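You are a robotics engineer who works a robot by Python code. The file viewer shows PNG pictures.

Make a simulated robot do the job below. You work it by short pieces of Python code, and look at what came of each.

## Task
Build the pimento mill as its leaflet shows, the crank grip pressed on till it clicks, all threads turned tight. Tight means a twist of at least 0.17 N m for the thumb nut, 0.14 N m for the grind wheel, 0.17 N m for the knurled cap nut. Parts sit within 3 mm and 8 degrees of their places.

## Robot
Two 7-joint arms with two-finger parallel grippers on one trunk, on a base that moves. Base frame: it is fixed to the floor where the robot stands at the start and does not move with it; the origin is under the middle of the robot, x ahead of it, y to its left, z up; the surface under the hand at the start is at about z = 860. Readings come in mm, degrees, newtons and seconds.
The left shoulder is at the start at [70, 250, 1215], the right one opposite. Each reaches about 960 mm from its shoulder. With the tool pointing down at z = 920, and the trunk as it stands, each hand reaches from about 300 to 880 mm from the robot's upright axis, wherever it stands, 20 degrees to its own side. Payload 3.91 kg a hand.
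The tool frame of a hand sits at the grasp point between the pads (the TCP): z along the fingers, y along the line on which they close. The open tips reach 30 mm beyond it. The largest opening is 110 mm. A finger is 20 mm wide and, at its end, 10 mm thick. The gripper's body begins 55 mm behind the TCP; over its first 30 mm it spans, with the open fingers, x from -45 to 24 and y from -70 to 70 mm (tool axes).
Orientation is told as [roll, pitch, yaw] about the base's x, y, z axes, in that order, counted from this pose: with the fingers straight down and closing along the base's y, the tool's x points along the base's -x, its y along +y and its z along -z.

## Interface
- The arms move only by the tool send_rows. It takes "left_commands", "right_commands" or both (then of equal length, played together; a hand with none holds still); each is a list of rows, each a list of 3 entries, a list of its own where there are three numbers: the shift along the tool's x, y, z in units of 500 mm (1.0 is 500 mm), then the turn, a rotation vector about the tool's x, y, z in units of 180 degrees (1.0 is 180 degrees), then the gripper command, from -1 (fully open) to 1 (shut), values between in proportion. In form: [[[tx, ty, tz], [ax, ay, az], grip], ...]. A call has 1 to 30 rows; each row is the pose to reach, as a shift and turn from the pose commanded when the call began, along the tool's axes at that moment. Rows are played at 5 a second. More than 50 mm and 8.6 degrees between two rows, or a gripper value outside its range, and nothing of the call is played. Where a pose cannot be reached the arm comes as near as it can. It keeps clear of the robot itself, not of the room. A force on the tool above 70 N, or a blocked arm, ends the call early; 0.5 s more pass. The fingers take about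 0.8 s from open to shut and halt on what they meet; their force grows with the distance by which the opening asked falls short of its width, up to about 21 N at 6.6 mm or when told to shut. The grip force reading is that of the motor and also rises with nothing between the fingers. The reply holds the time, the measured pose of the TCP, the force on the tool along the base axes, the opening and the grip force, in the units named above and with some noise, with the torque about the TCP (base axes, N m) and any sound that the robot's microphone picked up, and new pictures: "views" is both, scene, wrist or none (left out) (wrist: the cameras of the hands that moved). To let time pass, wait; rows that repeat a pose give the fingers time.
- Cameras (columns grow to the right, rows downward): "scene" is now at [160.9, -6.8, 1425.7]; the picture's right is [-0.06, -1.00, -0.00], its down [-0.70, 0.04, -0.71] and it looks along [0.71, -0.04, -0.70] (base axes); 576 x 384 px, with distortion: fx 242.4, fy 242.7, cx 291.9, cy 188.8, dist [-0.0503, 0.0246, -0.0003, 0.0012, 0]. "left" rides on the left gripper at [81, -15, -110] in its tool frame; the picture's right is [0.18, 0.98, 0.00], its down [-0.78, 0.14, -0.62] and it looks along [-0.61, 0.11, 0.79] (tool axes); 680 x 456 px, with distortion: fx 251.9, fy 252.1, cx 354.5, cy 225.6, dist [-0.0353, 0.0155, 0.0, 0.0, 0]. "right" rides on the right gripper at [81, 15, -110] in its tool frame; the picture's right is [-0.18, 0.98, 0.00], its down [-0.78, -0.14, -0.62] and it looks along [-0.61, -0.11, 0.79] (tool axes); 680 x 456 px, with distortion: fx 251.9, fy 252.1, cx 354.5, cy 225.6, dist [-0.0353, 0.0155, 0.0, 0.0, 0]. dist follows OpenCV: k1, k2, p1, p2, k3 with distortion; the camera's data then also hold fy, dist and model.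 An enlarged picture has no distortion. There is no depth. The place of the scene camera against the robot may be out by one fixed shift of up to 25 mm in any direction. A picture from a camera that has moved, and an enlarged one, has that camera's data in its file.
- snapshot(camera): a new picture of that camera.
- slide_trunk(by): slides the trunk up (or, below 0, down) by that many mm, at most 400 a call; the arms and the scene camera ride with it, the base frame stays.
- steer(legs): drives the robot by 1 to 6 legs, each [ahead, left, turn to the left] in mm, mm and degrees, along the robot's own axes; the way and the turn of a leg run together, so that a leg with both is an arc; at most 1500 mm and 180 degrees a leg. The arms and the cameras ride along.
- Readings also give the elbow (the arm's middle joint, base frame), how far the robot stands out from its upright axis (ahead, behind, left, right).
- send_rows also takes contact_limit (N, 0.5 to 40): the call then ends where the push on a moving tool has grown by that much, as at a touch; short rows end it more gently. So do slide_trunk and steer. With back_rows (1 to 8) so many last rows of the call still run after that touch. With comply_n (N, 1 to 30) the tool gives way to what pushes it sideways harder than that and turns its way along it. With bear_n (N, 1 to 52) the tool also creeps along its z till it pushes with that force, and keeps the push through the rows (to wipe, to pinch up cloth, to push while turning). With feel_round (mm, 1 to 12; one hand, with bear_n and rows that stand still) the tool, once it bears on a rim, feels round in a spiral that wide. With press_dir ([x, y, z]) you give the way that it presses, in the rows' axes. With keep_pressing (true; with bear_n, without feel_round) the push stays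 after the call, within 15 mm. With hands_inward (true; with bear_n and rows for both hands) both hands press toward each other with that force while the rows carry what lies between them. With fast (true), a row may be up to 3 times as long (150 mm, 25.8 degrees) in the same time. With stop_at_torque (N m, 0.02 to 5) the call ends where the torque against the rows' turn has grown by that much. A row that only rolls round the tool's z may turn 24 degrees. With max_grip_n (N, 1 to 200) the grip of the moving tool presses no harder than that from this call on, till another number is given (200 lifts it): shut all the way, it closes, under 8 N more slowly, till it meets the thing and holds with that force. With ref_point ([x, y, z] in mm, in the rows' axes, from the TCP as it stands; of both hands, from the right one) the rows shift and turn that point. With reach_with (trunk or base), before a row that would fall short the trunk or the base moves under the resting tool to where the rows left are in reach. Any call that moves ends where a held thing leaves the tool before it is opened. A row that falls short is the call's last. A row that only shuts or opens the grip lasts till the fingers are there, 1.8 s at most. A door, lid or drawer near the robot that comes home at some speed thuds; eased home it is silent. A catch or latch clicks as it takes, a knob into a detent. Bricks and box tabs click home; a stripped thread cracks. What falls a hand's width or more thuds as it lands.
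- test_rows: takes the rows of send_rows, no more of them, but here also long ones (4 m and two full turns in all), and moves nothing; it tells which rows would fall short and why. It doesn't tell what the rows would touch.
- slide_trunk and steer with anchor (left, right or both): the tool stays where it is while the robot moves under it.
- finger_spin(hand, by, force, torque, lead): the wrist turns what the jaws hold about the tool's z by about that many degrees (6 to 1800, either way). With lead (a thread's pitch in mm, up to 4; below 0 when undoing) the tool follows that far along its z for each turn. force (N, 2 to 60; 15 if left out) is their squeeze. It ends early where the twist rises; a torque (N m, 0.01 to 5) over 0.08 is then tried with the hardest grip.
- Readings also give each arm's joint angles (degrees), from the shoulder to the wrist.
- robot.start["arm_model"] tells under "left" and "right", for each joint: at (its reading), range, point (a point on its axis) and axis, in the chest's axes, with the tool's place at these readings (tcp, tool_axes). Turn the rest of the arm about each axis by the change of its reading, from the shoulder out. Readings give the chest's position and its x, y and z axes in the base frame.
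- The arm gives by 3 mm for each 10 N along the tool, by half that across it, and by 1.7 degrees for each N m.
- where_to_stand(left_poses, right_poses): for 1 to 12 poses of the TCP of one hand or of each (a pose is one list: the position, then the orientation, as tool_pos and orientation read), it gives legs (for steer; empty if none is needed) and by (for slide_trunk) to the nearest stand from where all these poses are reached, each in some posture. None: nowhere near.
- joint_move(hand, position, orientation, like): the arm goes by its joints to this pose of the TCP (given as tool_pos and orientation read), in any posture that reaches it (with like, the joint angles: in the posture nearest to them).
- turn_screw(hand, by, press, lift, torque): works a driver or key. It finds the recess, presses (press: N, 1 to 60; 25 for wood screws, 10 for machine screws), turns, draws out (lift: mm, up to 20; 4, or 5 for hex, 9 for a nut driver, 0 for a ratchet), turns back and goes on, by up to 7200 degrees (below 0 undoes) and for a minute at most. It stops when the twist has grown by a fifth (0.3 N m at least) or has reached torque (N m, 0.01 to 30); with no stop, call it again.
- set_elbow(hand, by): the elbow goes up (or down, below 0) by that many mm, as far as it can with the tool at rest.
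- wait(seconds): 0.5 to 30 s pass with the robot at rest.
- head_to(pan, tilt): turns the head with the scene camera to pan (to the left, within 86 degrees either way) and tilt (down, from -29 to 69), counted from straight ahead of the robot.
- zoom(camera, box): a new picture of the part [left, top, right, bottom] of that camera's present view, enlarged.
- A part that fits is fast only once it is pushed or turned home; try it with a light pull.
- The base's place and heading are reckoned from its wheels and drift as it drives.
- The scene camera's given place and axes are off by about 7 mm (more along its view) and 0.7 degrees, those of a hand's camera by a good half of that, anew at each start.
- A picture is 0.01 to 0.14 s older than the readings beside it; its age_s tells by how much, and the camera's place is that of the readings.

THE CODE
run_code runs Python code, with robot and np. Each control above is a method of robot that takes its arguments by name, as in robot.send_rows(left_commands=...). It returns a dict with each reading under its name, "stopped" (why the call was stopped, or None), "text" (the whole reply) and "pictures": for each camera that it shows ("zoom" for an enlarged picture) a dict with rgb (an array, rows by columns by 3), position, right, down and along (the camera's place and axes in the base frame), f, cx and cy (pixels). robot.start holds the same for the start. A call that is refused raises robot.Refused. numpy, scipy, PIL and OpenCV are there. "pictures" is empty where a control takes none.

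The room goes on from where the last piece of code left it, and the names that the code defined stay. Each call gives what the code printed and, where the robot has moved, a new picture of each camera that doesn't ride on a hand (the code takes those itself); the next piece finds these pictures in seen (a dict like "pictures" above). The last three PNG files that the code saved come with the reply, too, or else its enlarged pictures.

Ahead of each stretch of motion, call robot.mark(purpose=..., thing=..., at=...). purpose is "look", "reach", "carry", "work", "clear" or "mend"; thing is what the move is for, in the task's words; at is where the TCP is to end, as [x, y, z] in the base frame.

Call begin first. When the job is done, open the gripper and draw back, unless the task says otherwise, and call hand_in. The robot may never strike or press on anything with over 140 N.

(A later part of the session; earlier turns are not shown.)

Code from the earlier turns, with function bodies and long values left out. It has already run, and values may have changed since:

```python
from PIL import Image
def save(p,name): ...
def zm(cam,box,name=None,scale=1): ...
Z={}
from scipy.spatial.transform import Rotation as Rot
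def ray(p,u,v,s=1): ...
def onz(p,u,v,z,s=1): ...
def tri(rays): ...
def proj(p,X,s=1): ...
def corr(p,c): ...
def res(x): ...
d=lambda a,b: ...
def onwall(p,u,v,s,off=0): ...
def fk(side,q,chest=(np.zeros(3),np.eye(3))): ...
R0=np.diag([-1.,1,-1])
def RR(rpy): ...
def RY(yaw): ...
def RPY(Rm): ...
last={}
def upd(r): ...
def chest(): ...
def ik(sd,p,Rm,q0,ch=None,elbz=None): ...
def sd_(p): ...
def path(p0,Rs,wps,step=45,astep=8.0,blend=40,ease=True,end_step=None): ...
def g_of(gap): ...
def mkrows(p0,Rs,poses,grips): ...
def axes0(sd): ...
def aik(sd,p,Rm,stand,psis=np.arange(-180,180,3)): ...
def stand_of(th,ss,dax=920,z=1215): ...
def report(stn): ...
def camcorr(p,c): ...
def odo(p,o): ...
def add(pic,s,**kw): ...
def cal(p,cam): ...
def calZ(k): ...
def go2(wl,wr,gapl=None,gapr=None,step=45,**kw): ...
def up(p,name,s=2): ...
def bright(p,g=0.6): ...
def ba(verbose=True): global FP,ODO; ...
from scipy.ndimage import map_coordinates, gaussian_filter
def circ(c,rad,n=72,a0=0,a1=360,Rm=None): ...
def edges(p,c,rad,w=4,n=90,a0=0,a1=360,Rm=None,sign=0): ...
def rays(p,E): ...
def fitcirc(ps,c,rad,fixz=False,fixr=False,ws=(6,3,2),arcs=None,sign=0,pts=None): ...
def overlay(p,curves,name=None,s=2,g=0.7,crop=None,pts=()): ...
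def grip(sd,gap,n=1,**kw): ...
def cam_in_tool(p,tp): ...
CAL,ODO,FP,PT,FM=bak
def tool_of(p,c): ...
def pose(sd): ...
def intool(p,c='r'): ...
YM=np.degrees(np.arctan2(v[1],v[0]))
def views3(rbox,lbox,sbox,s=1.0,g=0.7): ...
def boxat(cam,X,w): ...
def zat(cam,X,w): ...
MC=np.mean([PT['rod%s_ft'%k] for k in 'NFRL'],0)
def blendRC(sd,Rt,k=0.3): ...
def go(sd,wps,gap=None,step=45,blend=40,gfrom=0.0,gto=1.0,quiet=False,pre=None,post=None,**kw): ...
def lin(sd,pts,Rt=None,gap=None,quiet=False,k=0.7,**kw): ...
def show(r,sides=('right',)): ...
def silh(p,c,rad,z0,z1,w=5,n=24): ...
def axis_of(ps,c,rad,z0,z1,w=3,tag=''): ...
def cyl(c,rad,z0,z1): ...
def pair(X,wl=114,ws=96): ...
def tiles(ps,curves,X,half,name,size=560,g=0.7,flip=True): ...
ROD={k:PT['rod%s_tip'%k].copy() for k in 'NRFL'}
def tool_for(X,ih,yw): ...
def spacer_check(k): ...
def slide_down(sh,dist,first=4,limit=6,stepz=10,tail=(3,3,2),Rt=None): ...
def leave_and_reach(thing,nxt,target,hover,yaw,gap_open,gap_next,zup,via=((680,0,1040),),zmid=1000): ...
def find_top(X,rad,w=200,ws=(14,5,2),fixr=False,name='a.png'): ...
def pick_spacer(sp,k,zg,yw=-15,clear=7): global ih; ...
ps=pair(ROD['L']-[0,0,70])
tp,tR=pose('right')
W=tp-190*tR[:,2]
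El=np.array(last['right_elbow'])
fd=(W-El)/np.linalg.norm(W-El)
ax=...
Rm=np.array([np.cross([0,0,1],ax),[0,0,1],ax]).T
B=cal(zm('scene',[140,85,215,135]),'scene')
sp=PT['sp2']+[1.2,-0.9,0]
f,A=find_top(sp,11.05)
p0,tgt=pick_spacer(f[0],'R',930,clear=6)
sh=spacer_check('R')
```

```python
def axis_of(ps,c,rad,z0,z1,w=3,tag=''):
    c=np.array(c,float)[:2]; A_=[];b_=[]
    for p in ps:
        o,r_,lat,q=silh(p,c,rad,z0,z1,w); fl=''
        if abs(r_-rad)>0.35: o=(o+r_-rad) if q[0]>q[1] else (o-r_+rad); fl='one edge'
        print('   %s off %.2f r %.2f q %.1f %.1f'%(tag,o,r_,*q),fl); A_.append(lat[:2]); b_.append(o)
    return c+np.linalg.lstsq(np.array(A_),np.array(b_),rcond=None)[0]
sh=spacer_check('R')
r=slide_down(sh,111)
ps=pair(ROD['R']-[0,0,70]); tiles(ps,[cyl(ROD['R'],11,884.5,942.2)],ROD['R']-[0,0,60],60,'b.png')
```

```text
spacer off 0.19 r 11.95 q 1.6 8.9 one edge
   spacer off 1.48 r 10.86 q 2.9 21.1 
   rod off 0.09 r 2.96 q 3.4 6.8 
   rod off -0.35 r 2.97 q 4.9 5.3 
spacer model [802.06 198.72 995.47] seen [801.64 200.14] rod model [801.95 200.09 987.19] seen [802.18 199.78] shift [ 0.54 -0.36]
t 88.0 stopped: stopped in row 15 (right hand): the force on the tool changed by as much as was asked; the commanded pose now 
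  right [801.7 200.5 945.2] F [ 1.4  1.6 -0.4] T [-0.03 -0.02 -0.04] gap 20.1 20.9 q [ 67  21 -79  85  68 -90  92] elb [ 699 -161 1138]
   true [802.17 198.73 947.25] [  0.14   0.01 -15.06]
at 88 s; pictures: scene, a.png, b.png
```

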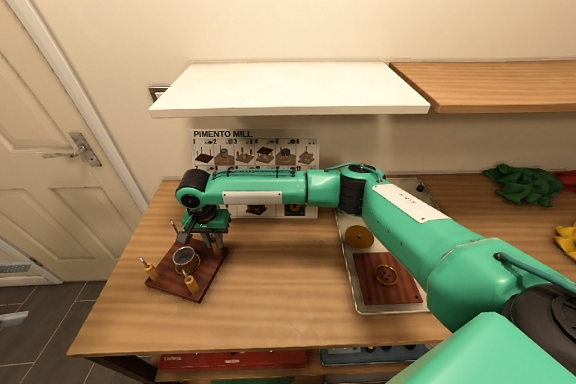

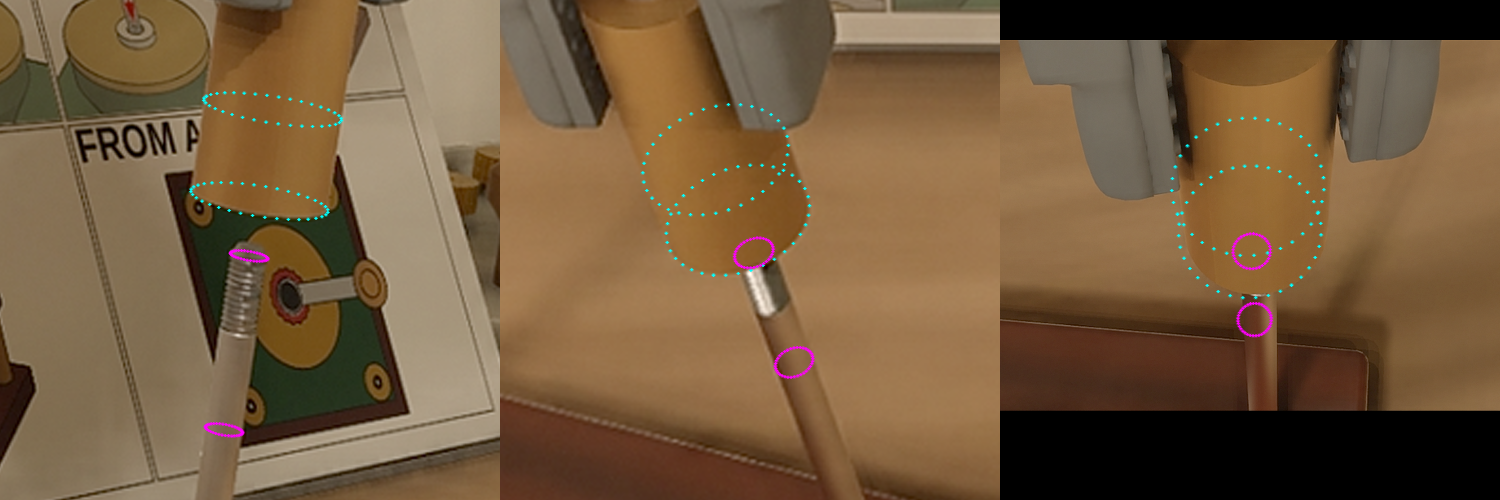

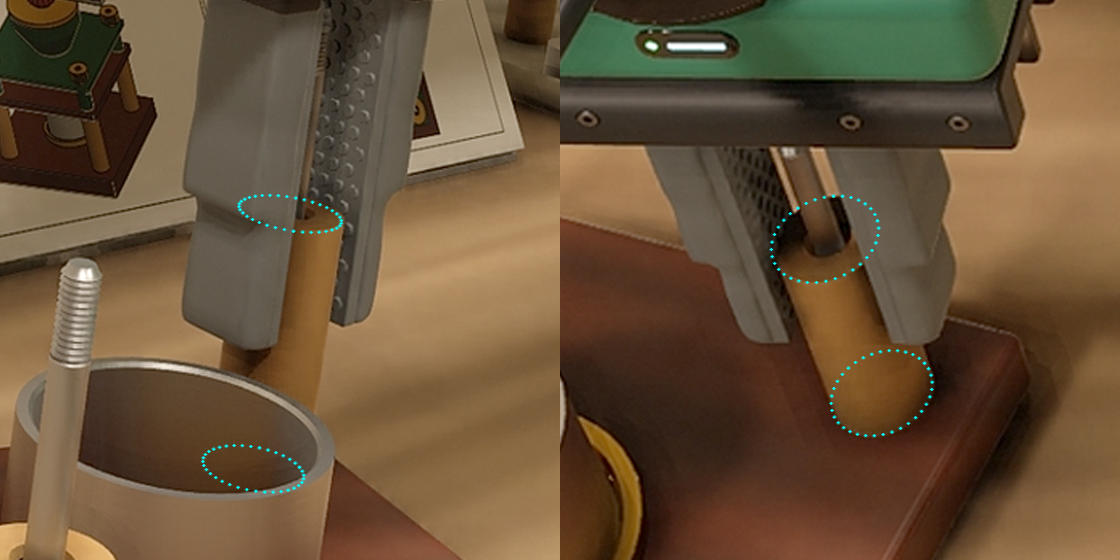

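```python
sp=PT['sp1']+[1.2,-0.5,0]
r=leave_and_reach('spacer','spacer',[sp[0],sp[1],921],965,-15,44,44,1040,via=((660,-100,1035),))
f,A=find_top(sp,11.05); assert abs(f[1]-11.05)<0.3 and f[2]<0.1
p0,tgt=pick_spacer(f[0],'F',921,clear=5)
r=go('right',[((p0[0],p0[1],1000),None),((640,-100,1045),None),((700,150,tgt[2]),None),((780,285,tgt[2]),None),(tgt,RY(-15))],blend=40)
sh=spacer_check('F')
```

```text
t 88.6 stopped: 
  right [801.2 201.  945.2] F [ 0.2 -0.4 -0.4] T [-0.03 -0.03  0.  ] gap 44.3 0.0 q [ 67  21 -79  85  69 -90  92] elb [ 700 -159 1139]
t 94.0 stopped: 
  right [ 507.2 -462.   963.7] F [ 0.9  0.  -0.8] T [ 0.02 -0.01  0.03] gap 44.3 0.1 q [ 53 126 -99 124  87 -46  28] elb [ 247 -503 1412]
   rows 22 true [ 507.58 -463.06  965.49] [  0.11   0.06 -15.03] err [1.32 0.57 0.49]
found (array([ 506.6 , -463.23,  923.16]), np.float64(11.036031103616033), 0.014, 89)
t 96.2 stopped: 
  right [ 505.9 -463.3  918.6] F [ 0.7 -0.4 -0.4] T [-0.01 -0.01  0.01] gap 20.5 21.1 q [  54  121 -105  121   81  -40   32] elb [ 270 -512 1392]
   rows 8 true [ 504.96 -464.11  921.45] [ -0.05  -0.03 -15.04] err [-1.64 -0.88  0.45]
in hand (array([ 1.02, -0.07,  1.85]), np.float64(11.098982762885866), 0.037, 82)
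t 101.9 stopped: 
  right [ 864.6  310.3 1044.7] F [-0.5 -0.4 -0.7] T [-0.01 -0.02 -0.04] gap 20.5 21.5 q [ 78   3 -75  58  72 -95  83] elb [ 704  -28 1206]
   rows 24 true [ 865.26  309.31 1047.75] [ -0.12  -0.15 -15.02] err [ 0.8   2.64 -0.15]
   spacer off -1.90 r 10.99 q 20.8 26.0 
   spacer off 0.35 r 10.82 q 6.0 1.7 
   rod off -0.38 r 3.04 q 10.2 3.8 
   rod off 0.33 r 2.91 q 3.5 6.0 
spacer model [866.34 308.83 991.9 ] seen [864.32 308.33] rod model [865.42 306.34 987.04] seen [864.86 306.45] shift [ 0.54 -1.88]
at 102 s; pictures: scene, a.png
```

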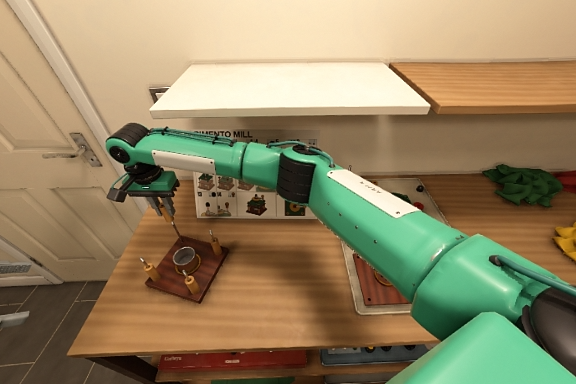

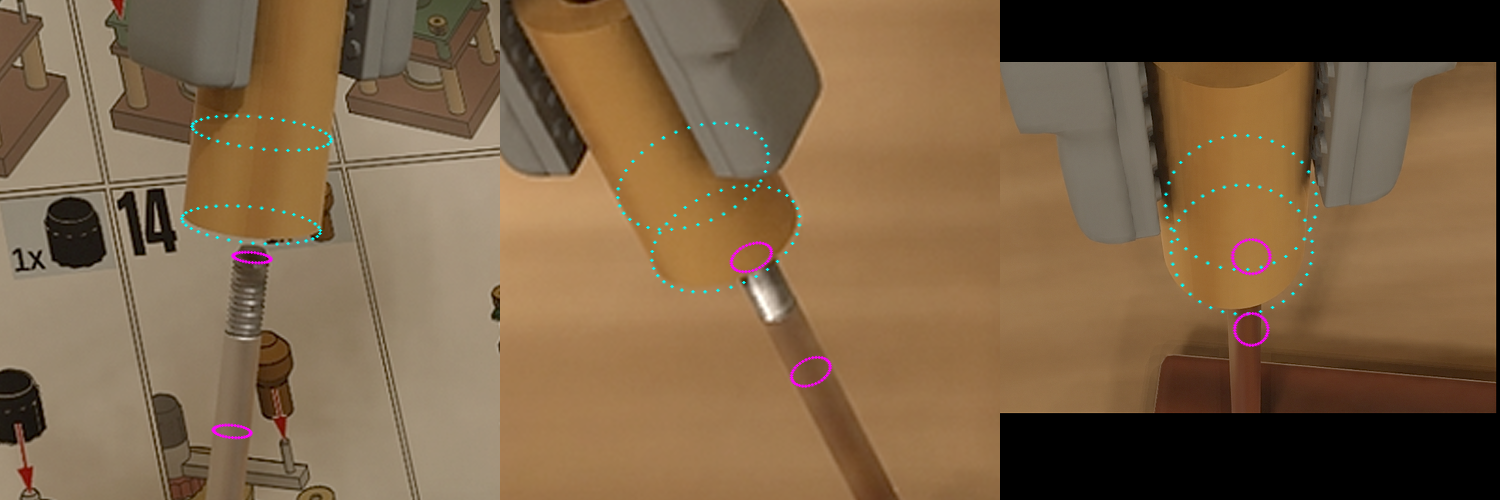

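```python
r=slide_down(sh,99,first=2,tail=(2,))
ps=pair(ROD['F']-[0,0,70]); tiles(ps,[cyl(ROD['F'],11,884.5,942.2)],ROD['F']-[0,0,60],60,'b.png')
Z['pl']=zm('scene',[345,240,435,312]); up(Z['pl'],'c.png')
```

```text
t 106.6 stopped: 
  right [864.7 306.9 943.2] F [-1.2  2.   0.5] T [0.02 0.03 0.  ] gap 20.5 21.1 q [ 71   2 -78  53  68 -87  80] elb [ 691  -26 1162]
   true [866.09 305.27 945.95] [ -0.01  -0.1  -15.09]
at 107 s; pictures: scene, b.png, c.png
```

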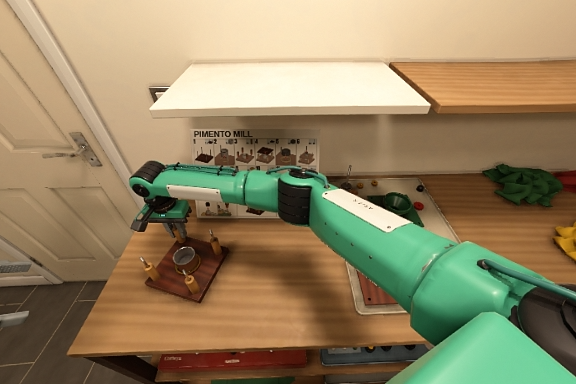

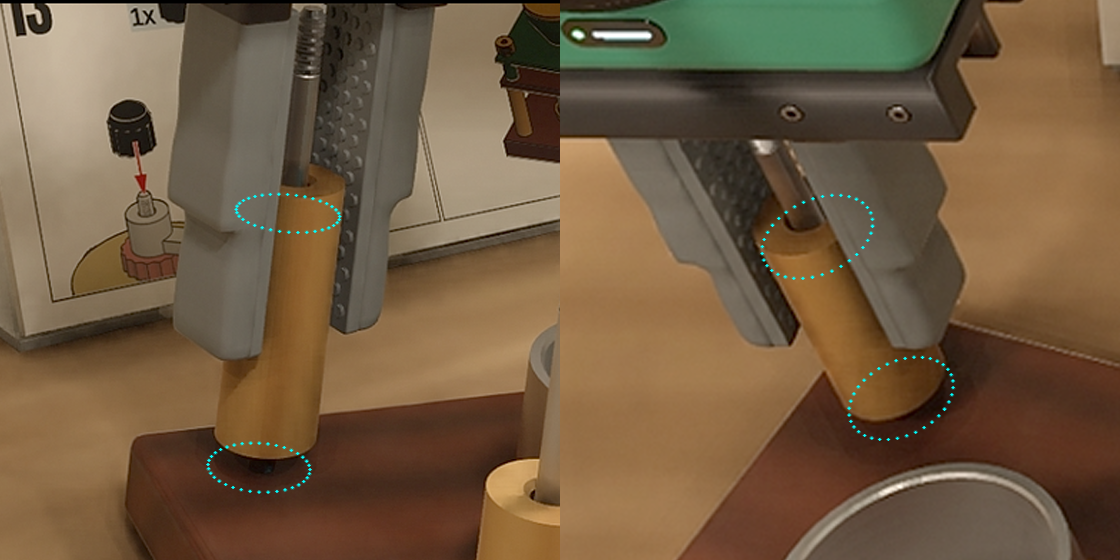

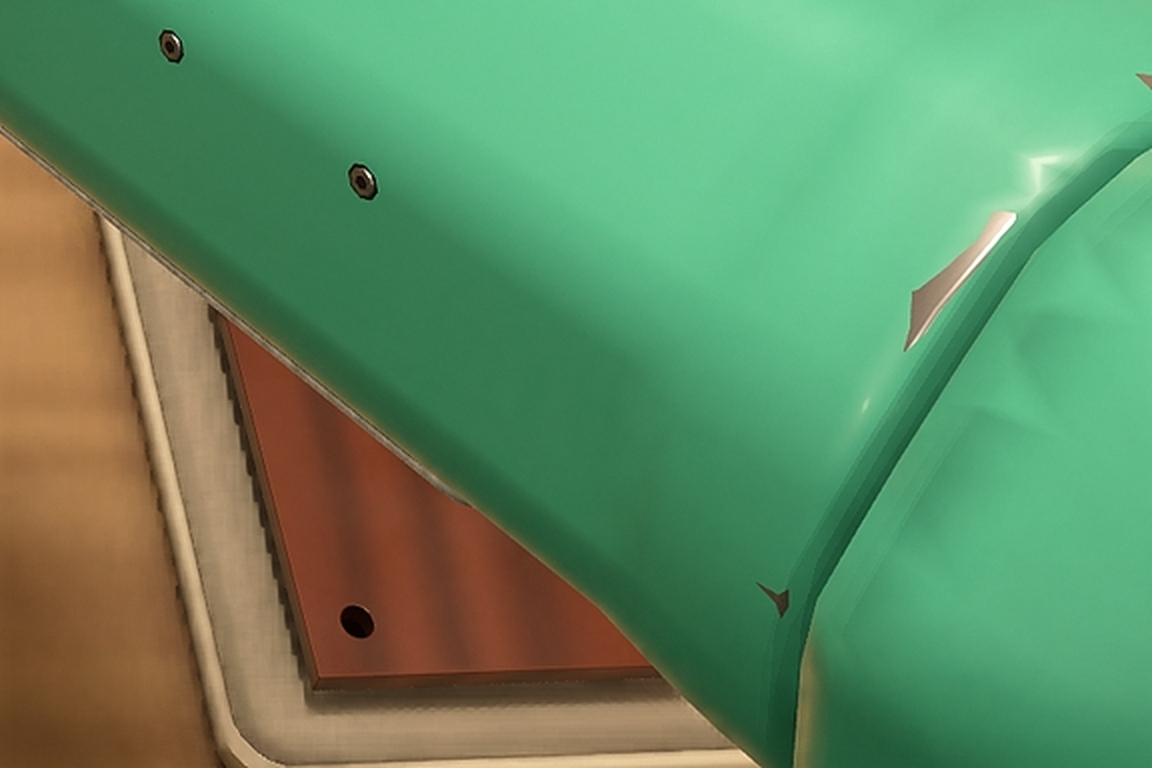

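```python
PC=np.mean([PT[k] for k in('phNL','phNR','phFL','phFR')],0); v=PT['phFL']-PT['phNL']+PT['phFR']-PT['phNR']; YP=np.degrees(np.arctan2(v[1],v[0])); print(PC,YP)
r=leave_and_reach('spacer','middle plate',[PC[0],PC[1],914.5],945,YP,44,82,1030,via=((720,80,1030),),zmid=990)
Z['r13']=robot.snapshot(camera='right')['pictures']['right']; up(Z['r13'],'a.png')
ps=pair(MC+[0,0,50],150,110); tiles(ps,[np.vstack([cyl(ROD[k],11,884.5,942.2) for k in 'NRFL'])],MC+[0,0,50],120,'b.png',size=700)
```

```text
[ 609.27 -244.28  883.93] -12.347146042234913
t 107.4 stopped: 
  right [865.7 304.9 943.6] F [0.  0.5 0. ] T [-0.01  0.02  0.01] gap 43.6 0.0 q [ 71   2 -78  53  68 -87  80] elb [ 691  -26 1162]
t 112.2 stopped: 
  right [ 609.  -242.9  943.4] F [-0.3  0.1 -0.6] T [0.   0.05 0.  ] gap 81.6 0.0 q [ 45  95 -78 134  68 -64  72] elb [ 424 -518 1300]
   rows 19 true [ 608.01 -243.38  945.1 ] [  0.05  -0.15 -12.37] err [-1.26  0.9   0.1 ]
at 112 s; pictures: scene, a.png, b.png
```

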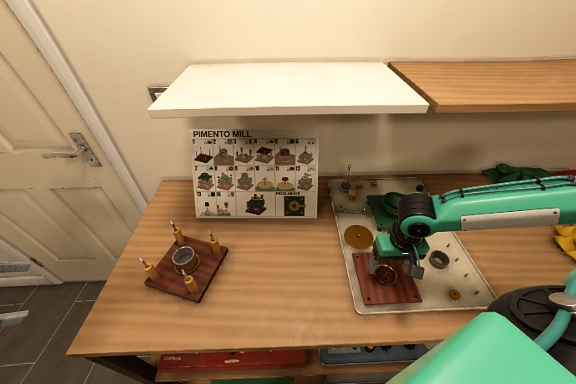

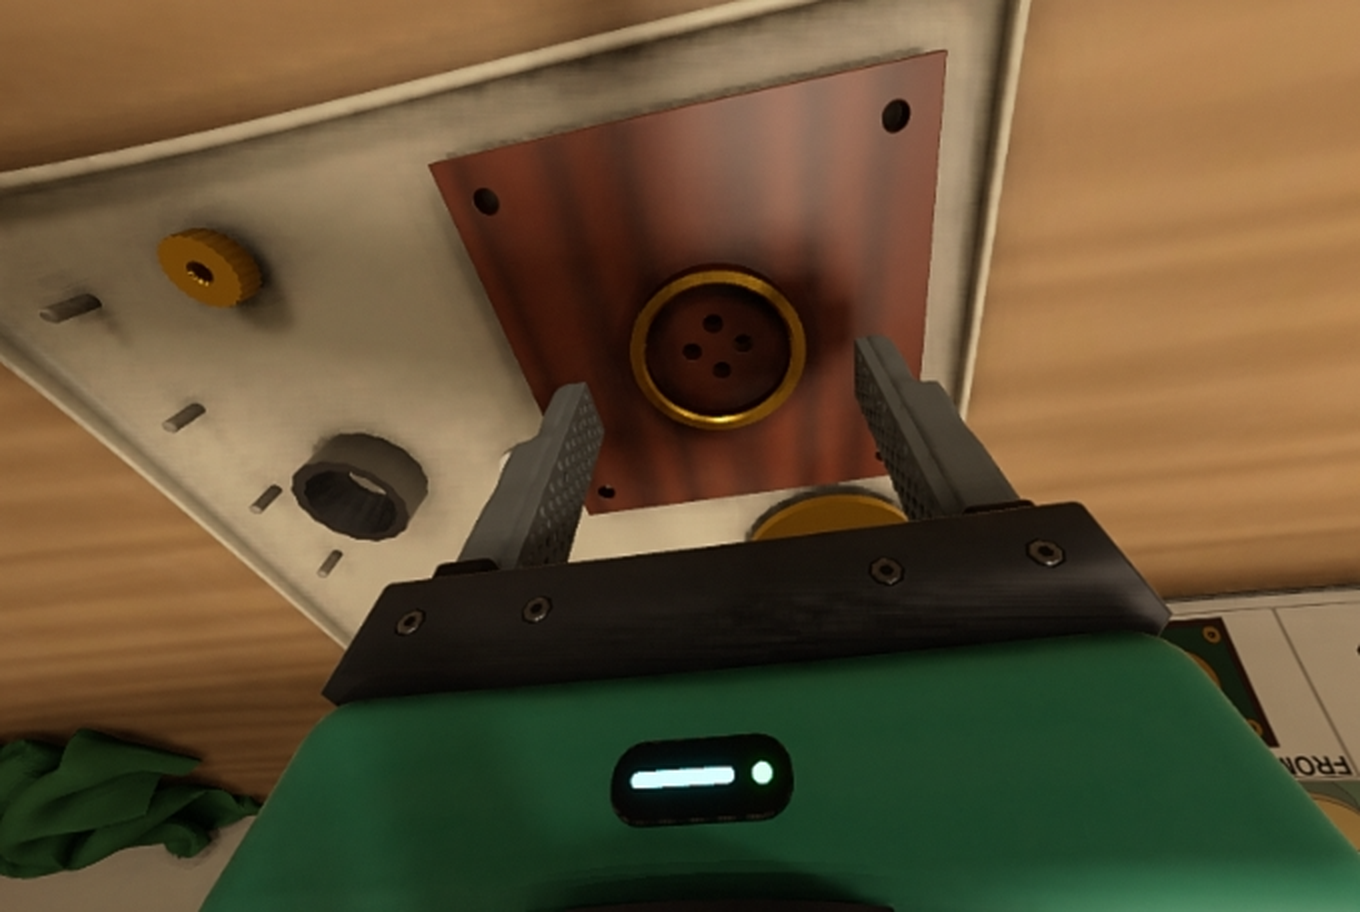

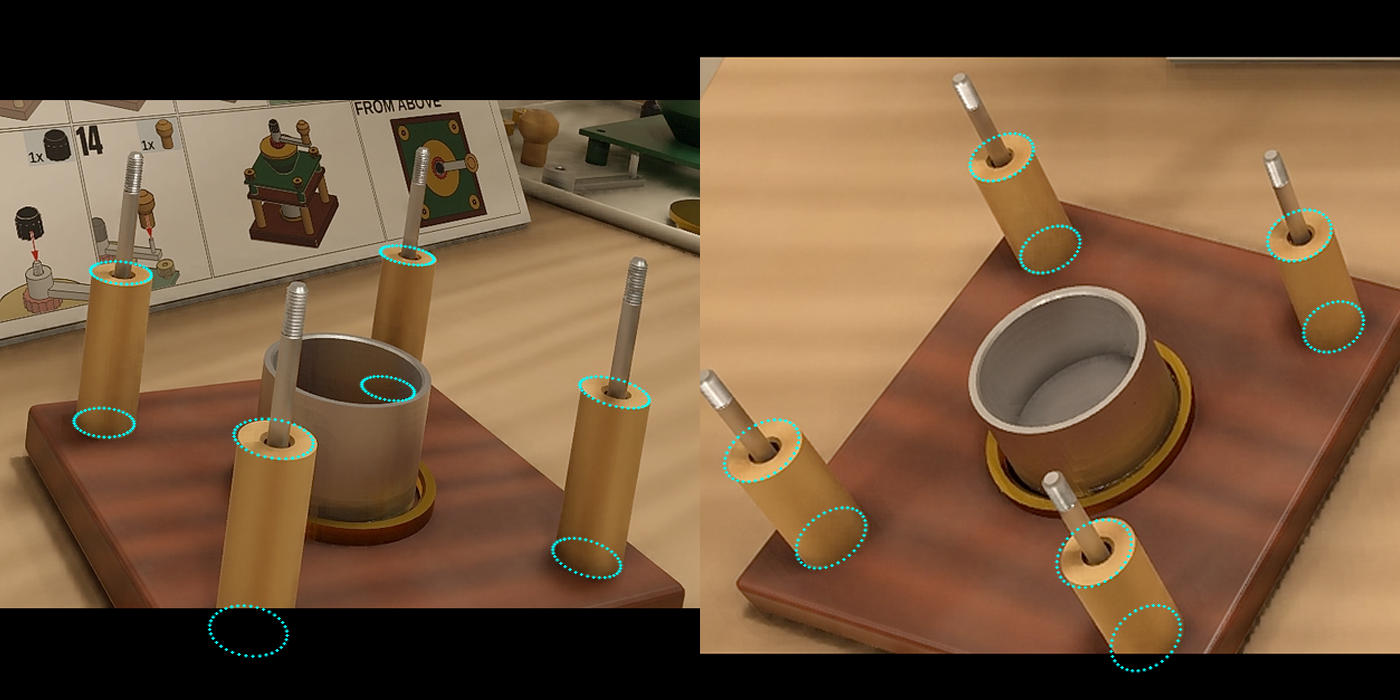

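```python
SP=np.mean([np.linalg.norm(ROD[a_][:2]-ROD[b_][:2]) for a_,b_ in('NR','RF','FL','LN')]); print('rod spacing',SP,'plate',np.linalg.norm(PT['phNL']-PT['phNR']),np.linalg.norm(PT['phNL']-PT['phFL']))
H={}; ims=[]
for k in('phNL','phNR','phFR'):
    A=cal(zat('right',PT[k],114),'right'); f=fitcirc([A],PT[k],3.8,fixz=True,ws=(16,5,2),sign=1); H[k]=f[0]; print(k,f,f[0]-PT[k]); tiles([A],[circ(*f[:2])],f[0],10,'a.png',size=300); ims.append(np.array(Image.open('a.png')))
Image.fromarray(np.hstack(ims)).save('a.png')
cz=A['position'][2]
for a_,b_ in(('phNL','phNR'),('phNR','phFR')):
    L=np.linalg.norm(H[a_]-H[b_]); print(L,'z',cz-(cz-883.9)*SP/L)
A=cal(zat('right',PC,130),'right'); B=cal(zat('scene',PC,96),'scene')
fo=fitcirc([A,calZ('t2'),calZ('r4')],PC+[0,0,6.5],31,ws=(4,3,2),sign=-1); print(fo)
tiles([A,B],[circ(*fo[:2]),circ(fo[0]*[1,1,0]+[0,0,883.9],fo[1])],PC,45,'b.png',size=700)
```

```text
rod spacing 123.85196085786946 plate 124.00029768026482 123.95014503970829
phNL (array([ 561.65, -170.85,  883.96]), np.float64(4.087951882933109), 0.038, 88) [-0.26 -0.41  0.  ]
phNR (array([ 535.19, -291.98,  883.97]), np.float64(4.011482521346841), 0.034, 82) [-0.31 -0.39  0.  ]
phFR (array([ 656.43, -318.54,  883.88]), np.float64(3.8596713962909655), 0.045, 90) [-0.25 -0.39  0.  ]
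123.98524660106065 z 884.0817184323134
124.11350104610149 z 884.2562088449578
(array([ 608.85, -243.7 ,  892.73]), np.float64(30.907744452344833), 0.116, 200)
at 112 s; pictures: a.png, b.png
```

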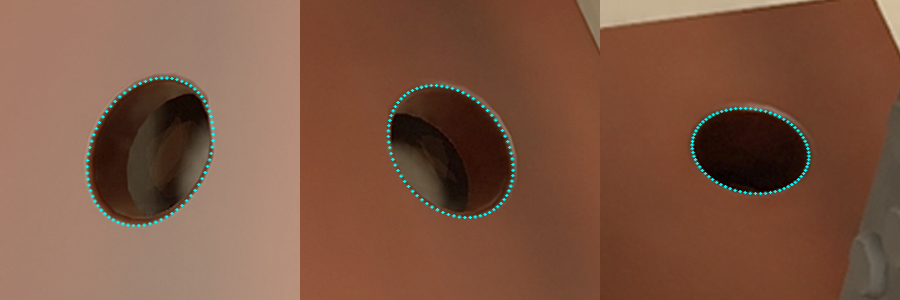

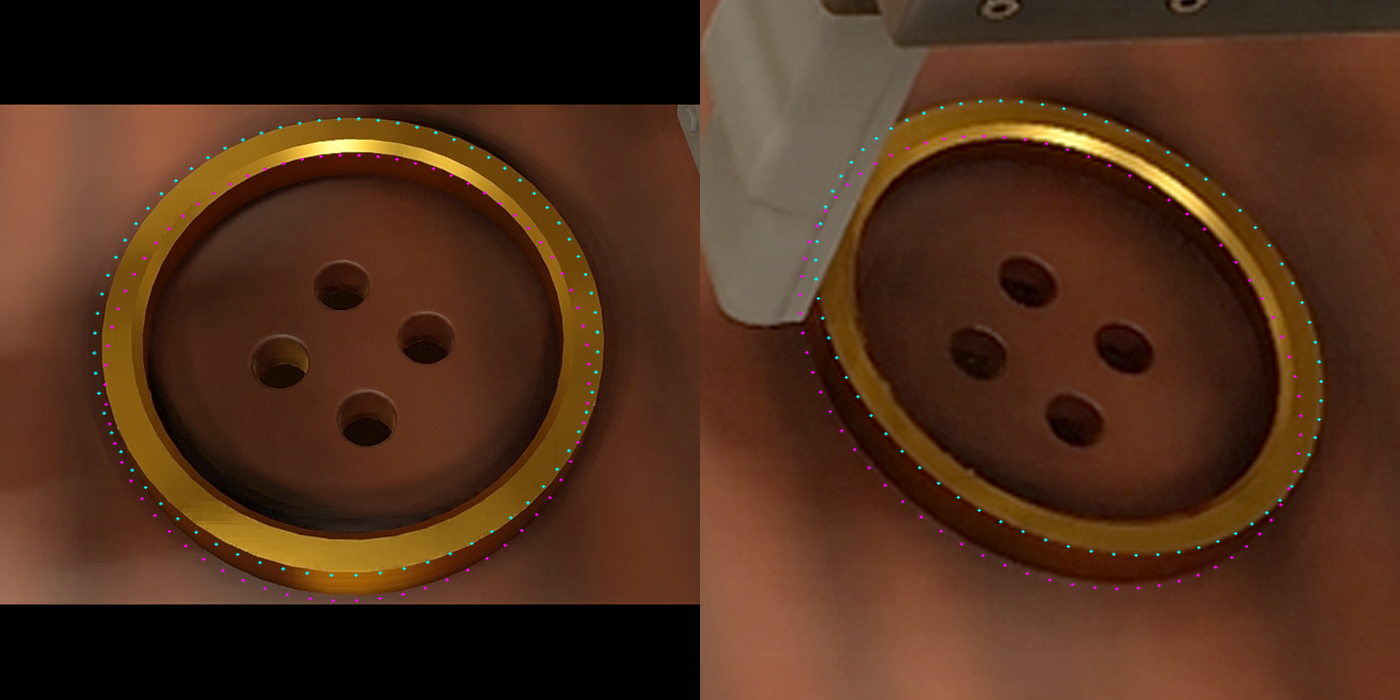

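```python
PC2=(H['phNL']+H['phFR'])/2; print(PC2)
r=go('right',[((PC2[0],PC2[1],935),RY(YP)),((PC2[0],PC2[1],915.2),None)],step=20,blend=8,gap=72,post=(None,4))
def holes_in_hand(zguess,rad=4,which=((-1,1),(-1,-1)),name='a.png'):
    tp,tR=pose('right'); out=[]; ims=[]
    for sx,sy in which:
        X=np.array([sx*SP/2,sy*SP/2,zguess]); A=intool(zat('right',tp+tR@R0@X,114))
        f=fitcirc([A],X,rad,fixz=True,ws=(22,6,2),sign=1); out.append(f[0]); print('  hole',f)
        tiles([A],[circ(*f[:2])],f[0],10,name,size=300); ims.append(np.array(Image.open(name)))
    Image.fromarray(np.hstack(ims)).save(name)
    o=A['position']; k=SP/np.linalg.norm(out[0]-out[1]); out=[o+(x-o)*k for x in out]
    v=(out[0]-out[1])/SP; fw=np.array([v[1],-v[0],0]); c=(out[0]+out[1])/2+fw*SP/2
    yaw=np.degrees(np.arctan2(fw[1],fw[0])); print('  centre in hand',c,'yaw',yaw); return c,yaw
c_ih,y_ih=holes_in_hand(-31)
B=cal(zat('scene',PC2,96),'scene'); overlay(B,[],'b.png',s=1.5)
```

```text
[ 609.04 -244.7   883.92]
t 114.3 stopped: 
  right [ 608.9 -243.7  912.1] F [-0.5  0.3  0.2] T [ 0.01  0.   -0.02] gap 61.7 21.4 q [ 42  93 -80 132  65 -62  73] elb [ 437 -518 1286]
   rows 8 true [ 609.91 -243.76  915.16] [  0.08   0.15 -12.28] err [ 0.87  0.94 -0.04]
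  hole (array([-62.31,  62.16, -31.  ]), np.float64(4.082246858263981), 0.045, 84)
  hole (array([-62.2 , -62.07, -31.  ]), np.float64(3.92326066142491), 0.046, 89)
  centre in hand [ -0.39   0.14 -30.58] yaw 0.05321569208973059
at 114 s; pictures: scene, a.png, b.png
```

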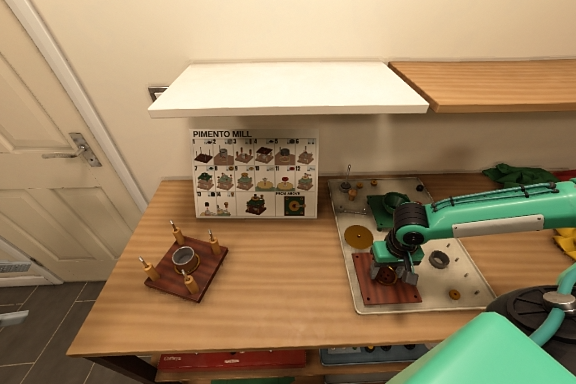

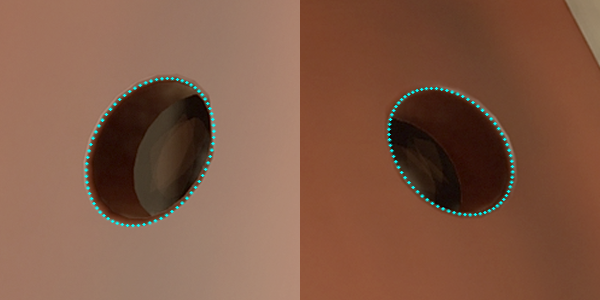

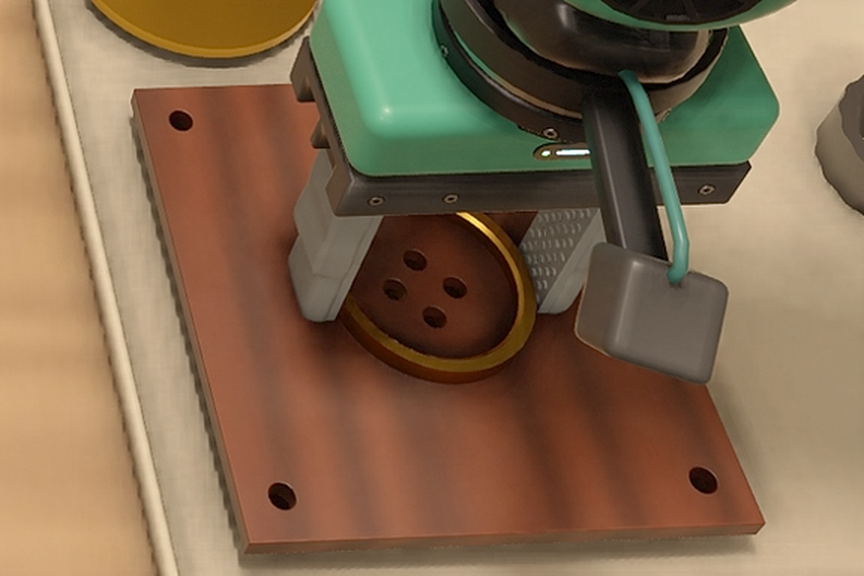

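```python
robot.mark(purpose='carry',thing='middle plate',at=[MC[0],MC[1],981])
p0,_=pose('right')
r=go('right',[((p0[0],p0[1],1000),None),((670,0,1048),None),((MC[0],MC[1],1048),RY(YM)),((MC[0],MC[1],1033),None)],step=36,blend=40)
c_ih,y_ih=holes_in_hand(-31)
ps=pair(MC+[0,0,105],160,110); tiles(ps,[],MC+[0,0,105],120,'b.png',size=700)
```

```text
t 119.7 stopped: 
  right [ 779.4  285.  1031.2] F [ 0.1 -0.7 -2. ] T [ 0.02  0.01 -0.05] gap 61.7 20.3 q [ 73  10 -74  80  71 -99 113] elb [ 705  -80 1173]
   rows 21 true [ 780.3   283.19 1032.81] [ -0.23  -0.03 -30.83] err [-0.18 -1.84 -0.19]
  hole (array([-62.18,  62.11, -31.  ]), np.float64(3.990270790308419), 0.042, 85)
  hole (array([-62.18, -61.96, -31.  ]), np.float64(4.110617637692398), 0.04, 88)
  centre in hand [ -0.29   0.09 -30.76] yaw -0.0025624510746303036
at 120 s; pictures: scene, a.png, b.png
```

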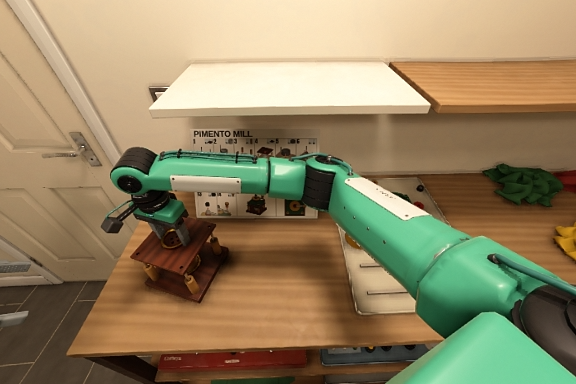

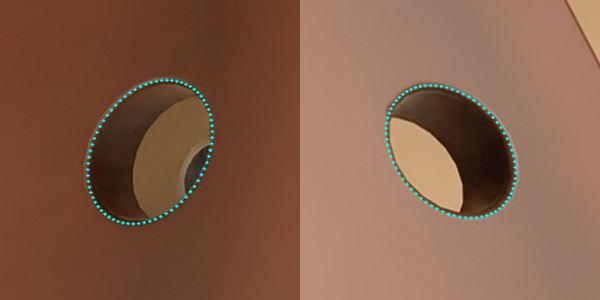

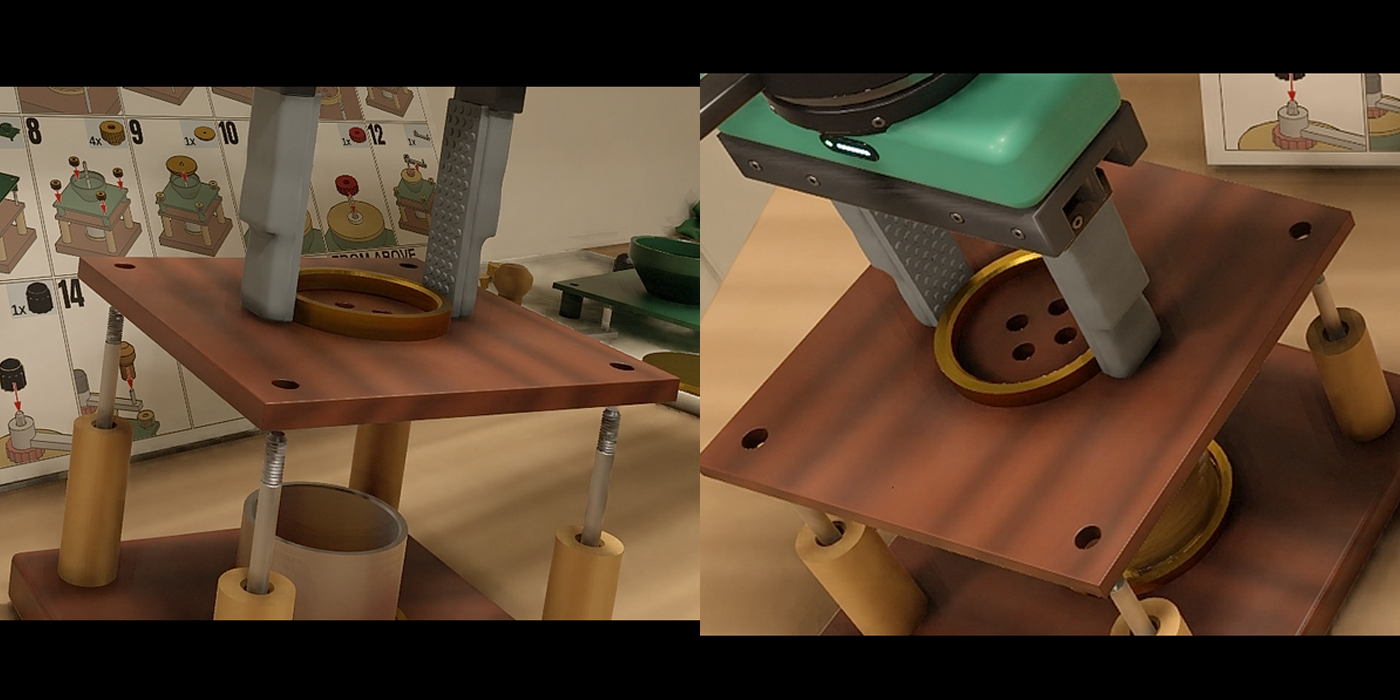

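```python
def plate_check(c_ih,y_ih,sets=(('left','FLN'),('scene','LNR')),hr=4,zr=(955,972),name='a.png',ws=(10,4,2)):
    tp,tR=pose('right'); M=tR@R0; Ry=Rot.from_euler('z',y_ih,degrees=True).as_matrix()
    HW={k:tp+M@(c_ih+Ry@np.array([sx*SP/2,sy*SP/2,0])) for k,(sx,sy) in dict(N=(-1,-1),L=(-1,1),R=(1,-1),F=(1,1)).items()}
    C=tp+M@c_ih; A_=[];b_=[];rows=[]
    for cam,ks in sets:
        ims=[]
        for k in ks:
            p=cal(zat(cam,HW[k]-[0,0,15],114 if cam=='left' else 96),cam)
            f=fitcirc([p],HW[k],hr,fixz=True,fixr=True,ws=ws,sign=1)
            z0,z1=zr[cam] if isinstance(zr,dict) else zr
            o,r_,lat,q=silh(p,ROD[k],3,z0,z1,2.2)
            if abs(r_-3)>0.3: o=(o+r_-3) if q[0]>q[1] else (o-r_+3)
            rod=ROD[k]+o*lat; e=(rod-f[0])@lat; arm=HW[k]-C
            print(cam,k,'hole-model',f[0]-HW[k],f[2:],'rod off %.2f r %.2f'%(o,r_),'need %.2f'%e)
            A_.append([lat[0],lat[1],(-arm[1]*lat[0]+arm[0]*lat[1])*np.pi/180]); b_.append(e)
            tiles([p],[circ(f[0],hr,24),cyl(rod,3,z0,z1)],HW[k]-[0,0,20],32,name,size=420); ims.append(np.array(Image.open(name)))
        rows.append(np.hstack(ims))
    Image.fromarray(np.vstack(rows)).save(name)
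    x,res_,*_=np.linalg.lstsq(np.array(A_),np.array(b_),rcond=None); print('shift, turn',x,'resid',np.array(A_)@x-b_,'model',MC[:2]-C[:2],'z',C[2])
    return x
x=plate_check(c_ih,y_ih,zr={'left':(952,972),'scene':(948,962)})
```

```text
left F hole-model [ 1.96 -1.94  0.  ] (0.258, 90) rod off -0.09 r 2.98 need 0.83
left L hole-model [-0.    0.47  0.  ] (0.232, 86) rod off -0.92 r 3.00 need 0.11
left N hole-model [ 0.22 -1.1   0.  ] (0.278, 90) rod off 1.91 r 1.89 need 2.73
scene L hole-model [-0.6   0.54  0.  ] (0.247, 90) rod off -1.90 r 2.12 need -1.63
scene N hole-model [-0.34  0.46  0.  ] (0.183, 90) rod off -0.57 r 3.05 need -0.03
scene R hole-model [-0.02  0.7   0.  ] (0.185, 90) rod off -0.27 r 2.98 need 0.58
shift, turn [1.44 0.15 0.07] resid [ 0.45  1.12 -1.29  0.96 -0.6  -0.78] model [0.43 1.73] z 1002.0522262717064
at 120 s; pictures: a.png
```

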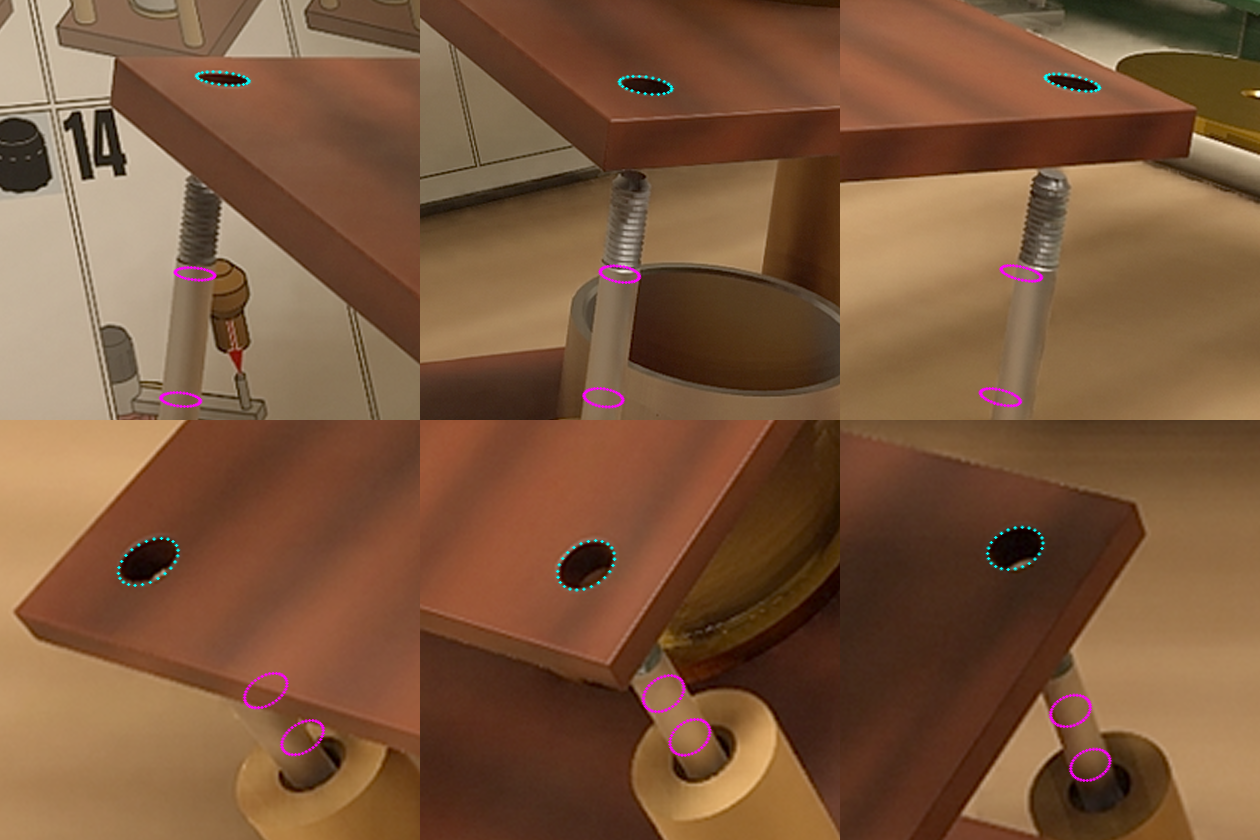

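```python
def silh2(p,c,rad,z0,z1,w=2.5,n=40,wid=0.7):
    img=gaussian_filter(np.sqrt(p['rgb'].astype(float))*16,(0.6,0.6,0))
    o=p['position']; v=np.array([c[0]-o[0],c[1]-o[1],0.]); D=np.linalg.norm(v); v/=D; lat=np.array([-v[1],v[0],0])
    zs=np.linspace(z0,z1,n); t=rad/np.sqrt(1-(rad/D)**2); s=np.arange(-w,w+1e-6,0.04); M=[]
    for sg in(1,-1):
        X=np.array([c[0],c[1],0.])+zs[:,None,None]*np.array([0,0,1.])+(sg*t+s)[None,:,None]*lat
        U=proj(p,X.reshape(-1,3)).reshape(n,len(s),2)
        val=np.stack([map_coordinates(img[...,k],[U[...,1],U[...,0]],order=1,mode='nearest') for k in range(3)],-1)
        pxmm=np.linalg.norm(U[n//2,-1]-U[n//2,0])/(2*w); h=max(1,int(round(wid/pxmm/0.04)))
        m=np.linalg.norm(val[:,2*h:]-val[:,:-2*h],axis=-1); M.append((np.sqrt(m).mean(0)**2,s[h:-h]))
    ss=M[0][1]; m=np.sqrt(M[0][0]*np.interp(ss,M[1][1],M[1][0])); j=m.argmax(); k=np.abs(ss-ss[j])<0.8/pxmm; wgt=np.clip(m[k]-0.7*m[j],0,None)
    return (ss[k]*wgt).sum()/wgt.sum(),lat,m[j]/np.median(m)
def axis_of(ps,c,rad,z0,z1,w=3,tag=''):
    c=np.array(c,float)[:2]; A_=[];b_=[]
    for p in ps:
        o,lat,q=silh2(p,c,rad,z0,z1,w); print('   %s off %.2f q %.1f'%(tag,o,q)); A_.append(lat[:2]); b_.append(o)
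    return c+np.linalg.lstsq(np.array(A_),np.array(b_),rcond=None)[0]
def plate_check(c_ih,y_ih,sets,hr=4,name='a.png',ws=(10,4,2),dz=20):
    tp,tR=pose('right'); M=tR@R0; Ry=Rot.from_euler('z',y_ih,degrees=True).as_matrix()
    HW={k:tp+M@(c_ih+Ry@np.array([sx*SP/2,sy*SP/2,0])) for k,(sx,sy) in dict(N=(-1,-1),L=(-1,1),R=(1,-1),F=(1,1)).items()}
    C=tp+M@c_ih; A_=[];b_=[];rows=[]
    for cam,ks in sets.items():
        ims=[]
        for k,(z0,z1) in ks.items():
            p=cal(zat(cam,HW[k]-[0,0,dz],114 if cam=='left' else 96),cam)
            f=fitcirc([p],HW[k],hr,fixz=True,ws=ws,sign=1)
            o,lat,q=silh2(p,ROD[k],3,z0,z1,2.2)
            rod=ROD[k]+o*lat; e=(rod-f[0])@lat; arm=HW[k]-C
            print(cam,k,'hole lat %.2f r %.2f'%((f[0]-HW[k])@lat,f[1]),f[2:],'rod off %.2f q %.1f'%(o,q),'need %.2f'%e)
            A_.append([lat[0],lat[1],(-arm[1]*lat[0]+arm[0]*lat[1])*np.pi/180]); b_.append(e)
            tiles([p],[circ(f[0],hr,24),cyl(rod,3,z0,z1)],HW[k]-[0,0,dz+5],dz+15,name,size=420); ims.append(np.array(Image.open(name)))
        rows.append(np.hstack(ims+[np.zeros((420,420,3),np.uint8)]*(3-len(ims))))
    Image.fromarray(np.vstack(rows)).save(name)
    x,res_,*_=np.linalg.lstsq(np.array(A_),np.array(b_),rcond=None); print('shift, turn',x,'resid',np.array(A_)@x-b_,'model',MC[:2]-C[:2],'z',C[2])
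    return x
x=plate_check(c_ih,y_ih,{'left':dict(F=(948,973),L=(948,973),N=(948,984)),'scene':dict(L=(944,958),N=(944,968),R=(944,972))})
```

```text
left F hole lat 0.34 r 3.72 (0.251, 90) rod off -0.03 q 9.7 need 0.95
left L hole lat 0.04 r 3.72 (0.141, 90) rod off -0.92 q 12.7 need 0.29
left N hole lat -0.15 r 3.79 (0.073, 90) rod off -0.28 q 3.8 need 0.64
scene L hole lat 0.64 r 3.74 (0.09, 90) rod off 0.05 q 2.6 need 0.47
scene N hole lat 0.53 r 3.79 (0.085, 88) rod off -0.58 q 8.5 need 0.00
scene R hole lat 0.70 r 3.71 (0.114, 90) rod off -0.27 q 5.3 need 0.56
shift, turn [0.46 0.7  0.29] resid [ 0.01  0.02 -0.03 -0.   -0.02  0.01] model [0.43 1.73] z 1002.0522262717064
at 120 s; pictures: a.png
```

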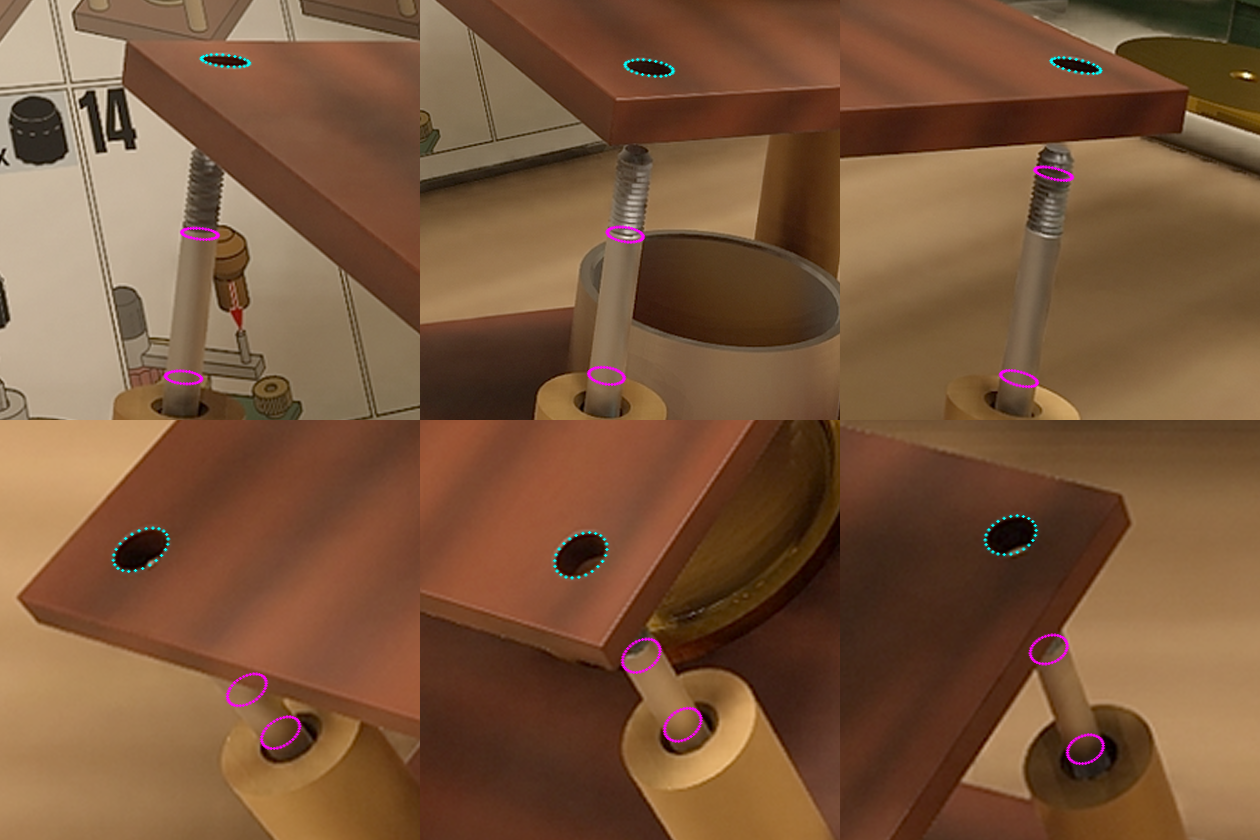

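```python
def slide_down(sh,dist,first=3,limit=6,stepz=10,tail=(3,3,2),dyaw=0,Rt=None):
    tp,tR=pose('right'); q=tp+[sh[0],sh[1],0]
    zs=[first]; main=dist-sum(tail[:-1]); n=max(1,int(np.ceil((main-first)/stepz)))
    if main>first: zs+=list(np.linspace(first,main,n+1)[1:])
    for t in tail: zs.append(zs[-1]+t)
    if Rt is None: Rt=Rot.from_euler('z',dyaw,degrees=True).as_matrix()@tR
    r=lin('right',[q-[0,0,z] for z in zs],contact_limit=limit,Rt=Rt,k=1.0); print('   went',tp[2]-pose('right')[0][2]); return r
r=slide_down(x[:2],53.5,dyaw=x[2])
ps=pair(MC+[0,0,65],160,110); tiles(ps,[],MC+[0,0,65],120,'b.png',size=700)
```

```text
t 123.0 stopped: stopped in row 9 (right hand): the force on the tool changed by as much as was asked; the commanded pose now l
  right [780.  284.7 978.9] F [0.7 0.  1.2] T [ 0.03 -0.11 -0.02] gap 61.7 20.9 q [ 69  10 -77  78  68 -95 112] elb [ 699  -78 1148]
   true [780.37 283.56 981.53] [ -0.05  -0.08 -30.81]
   went 51.276795471097444
at 123 s; pictures: scene, b.png
```

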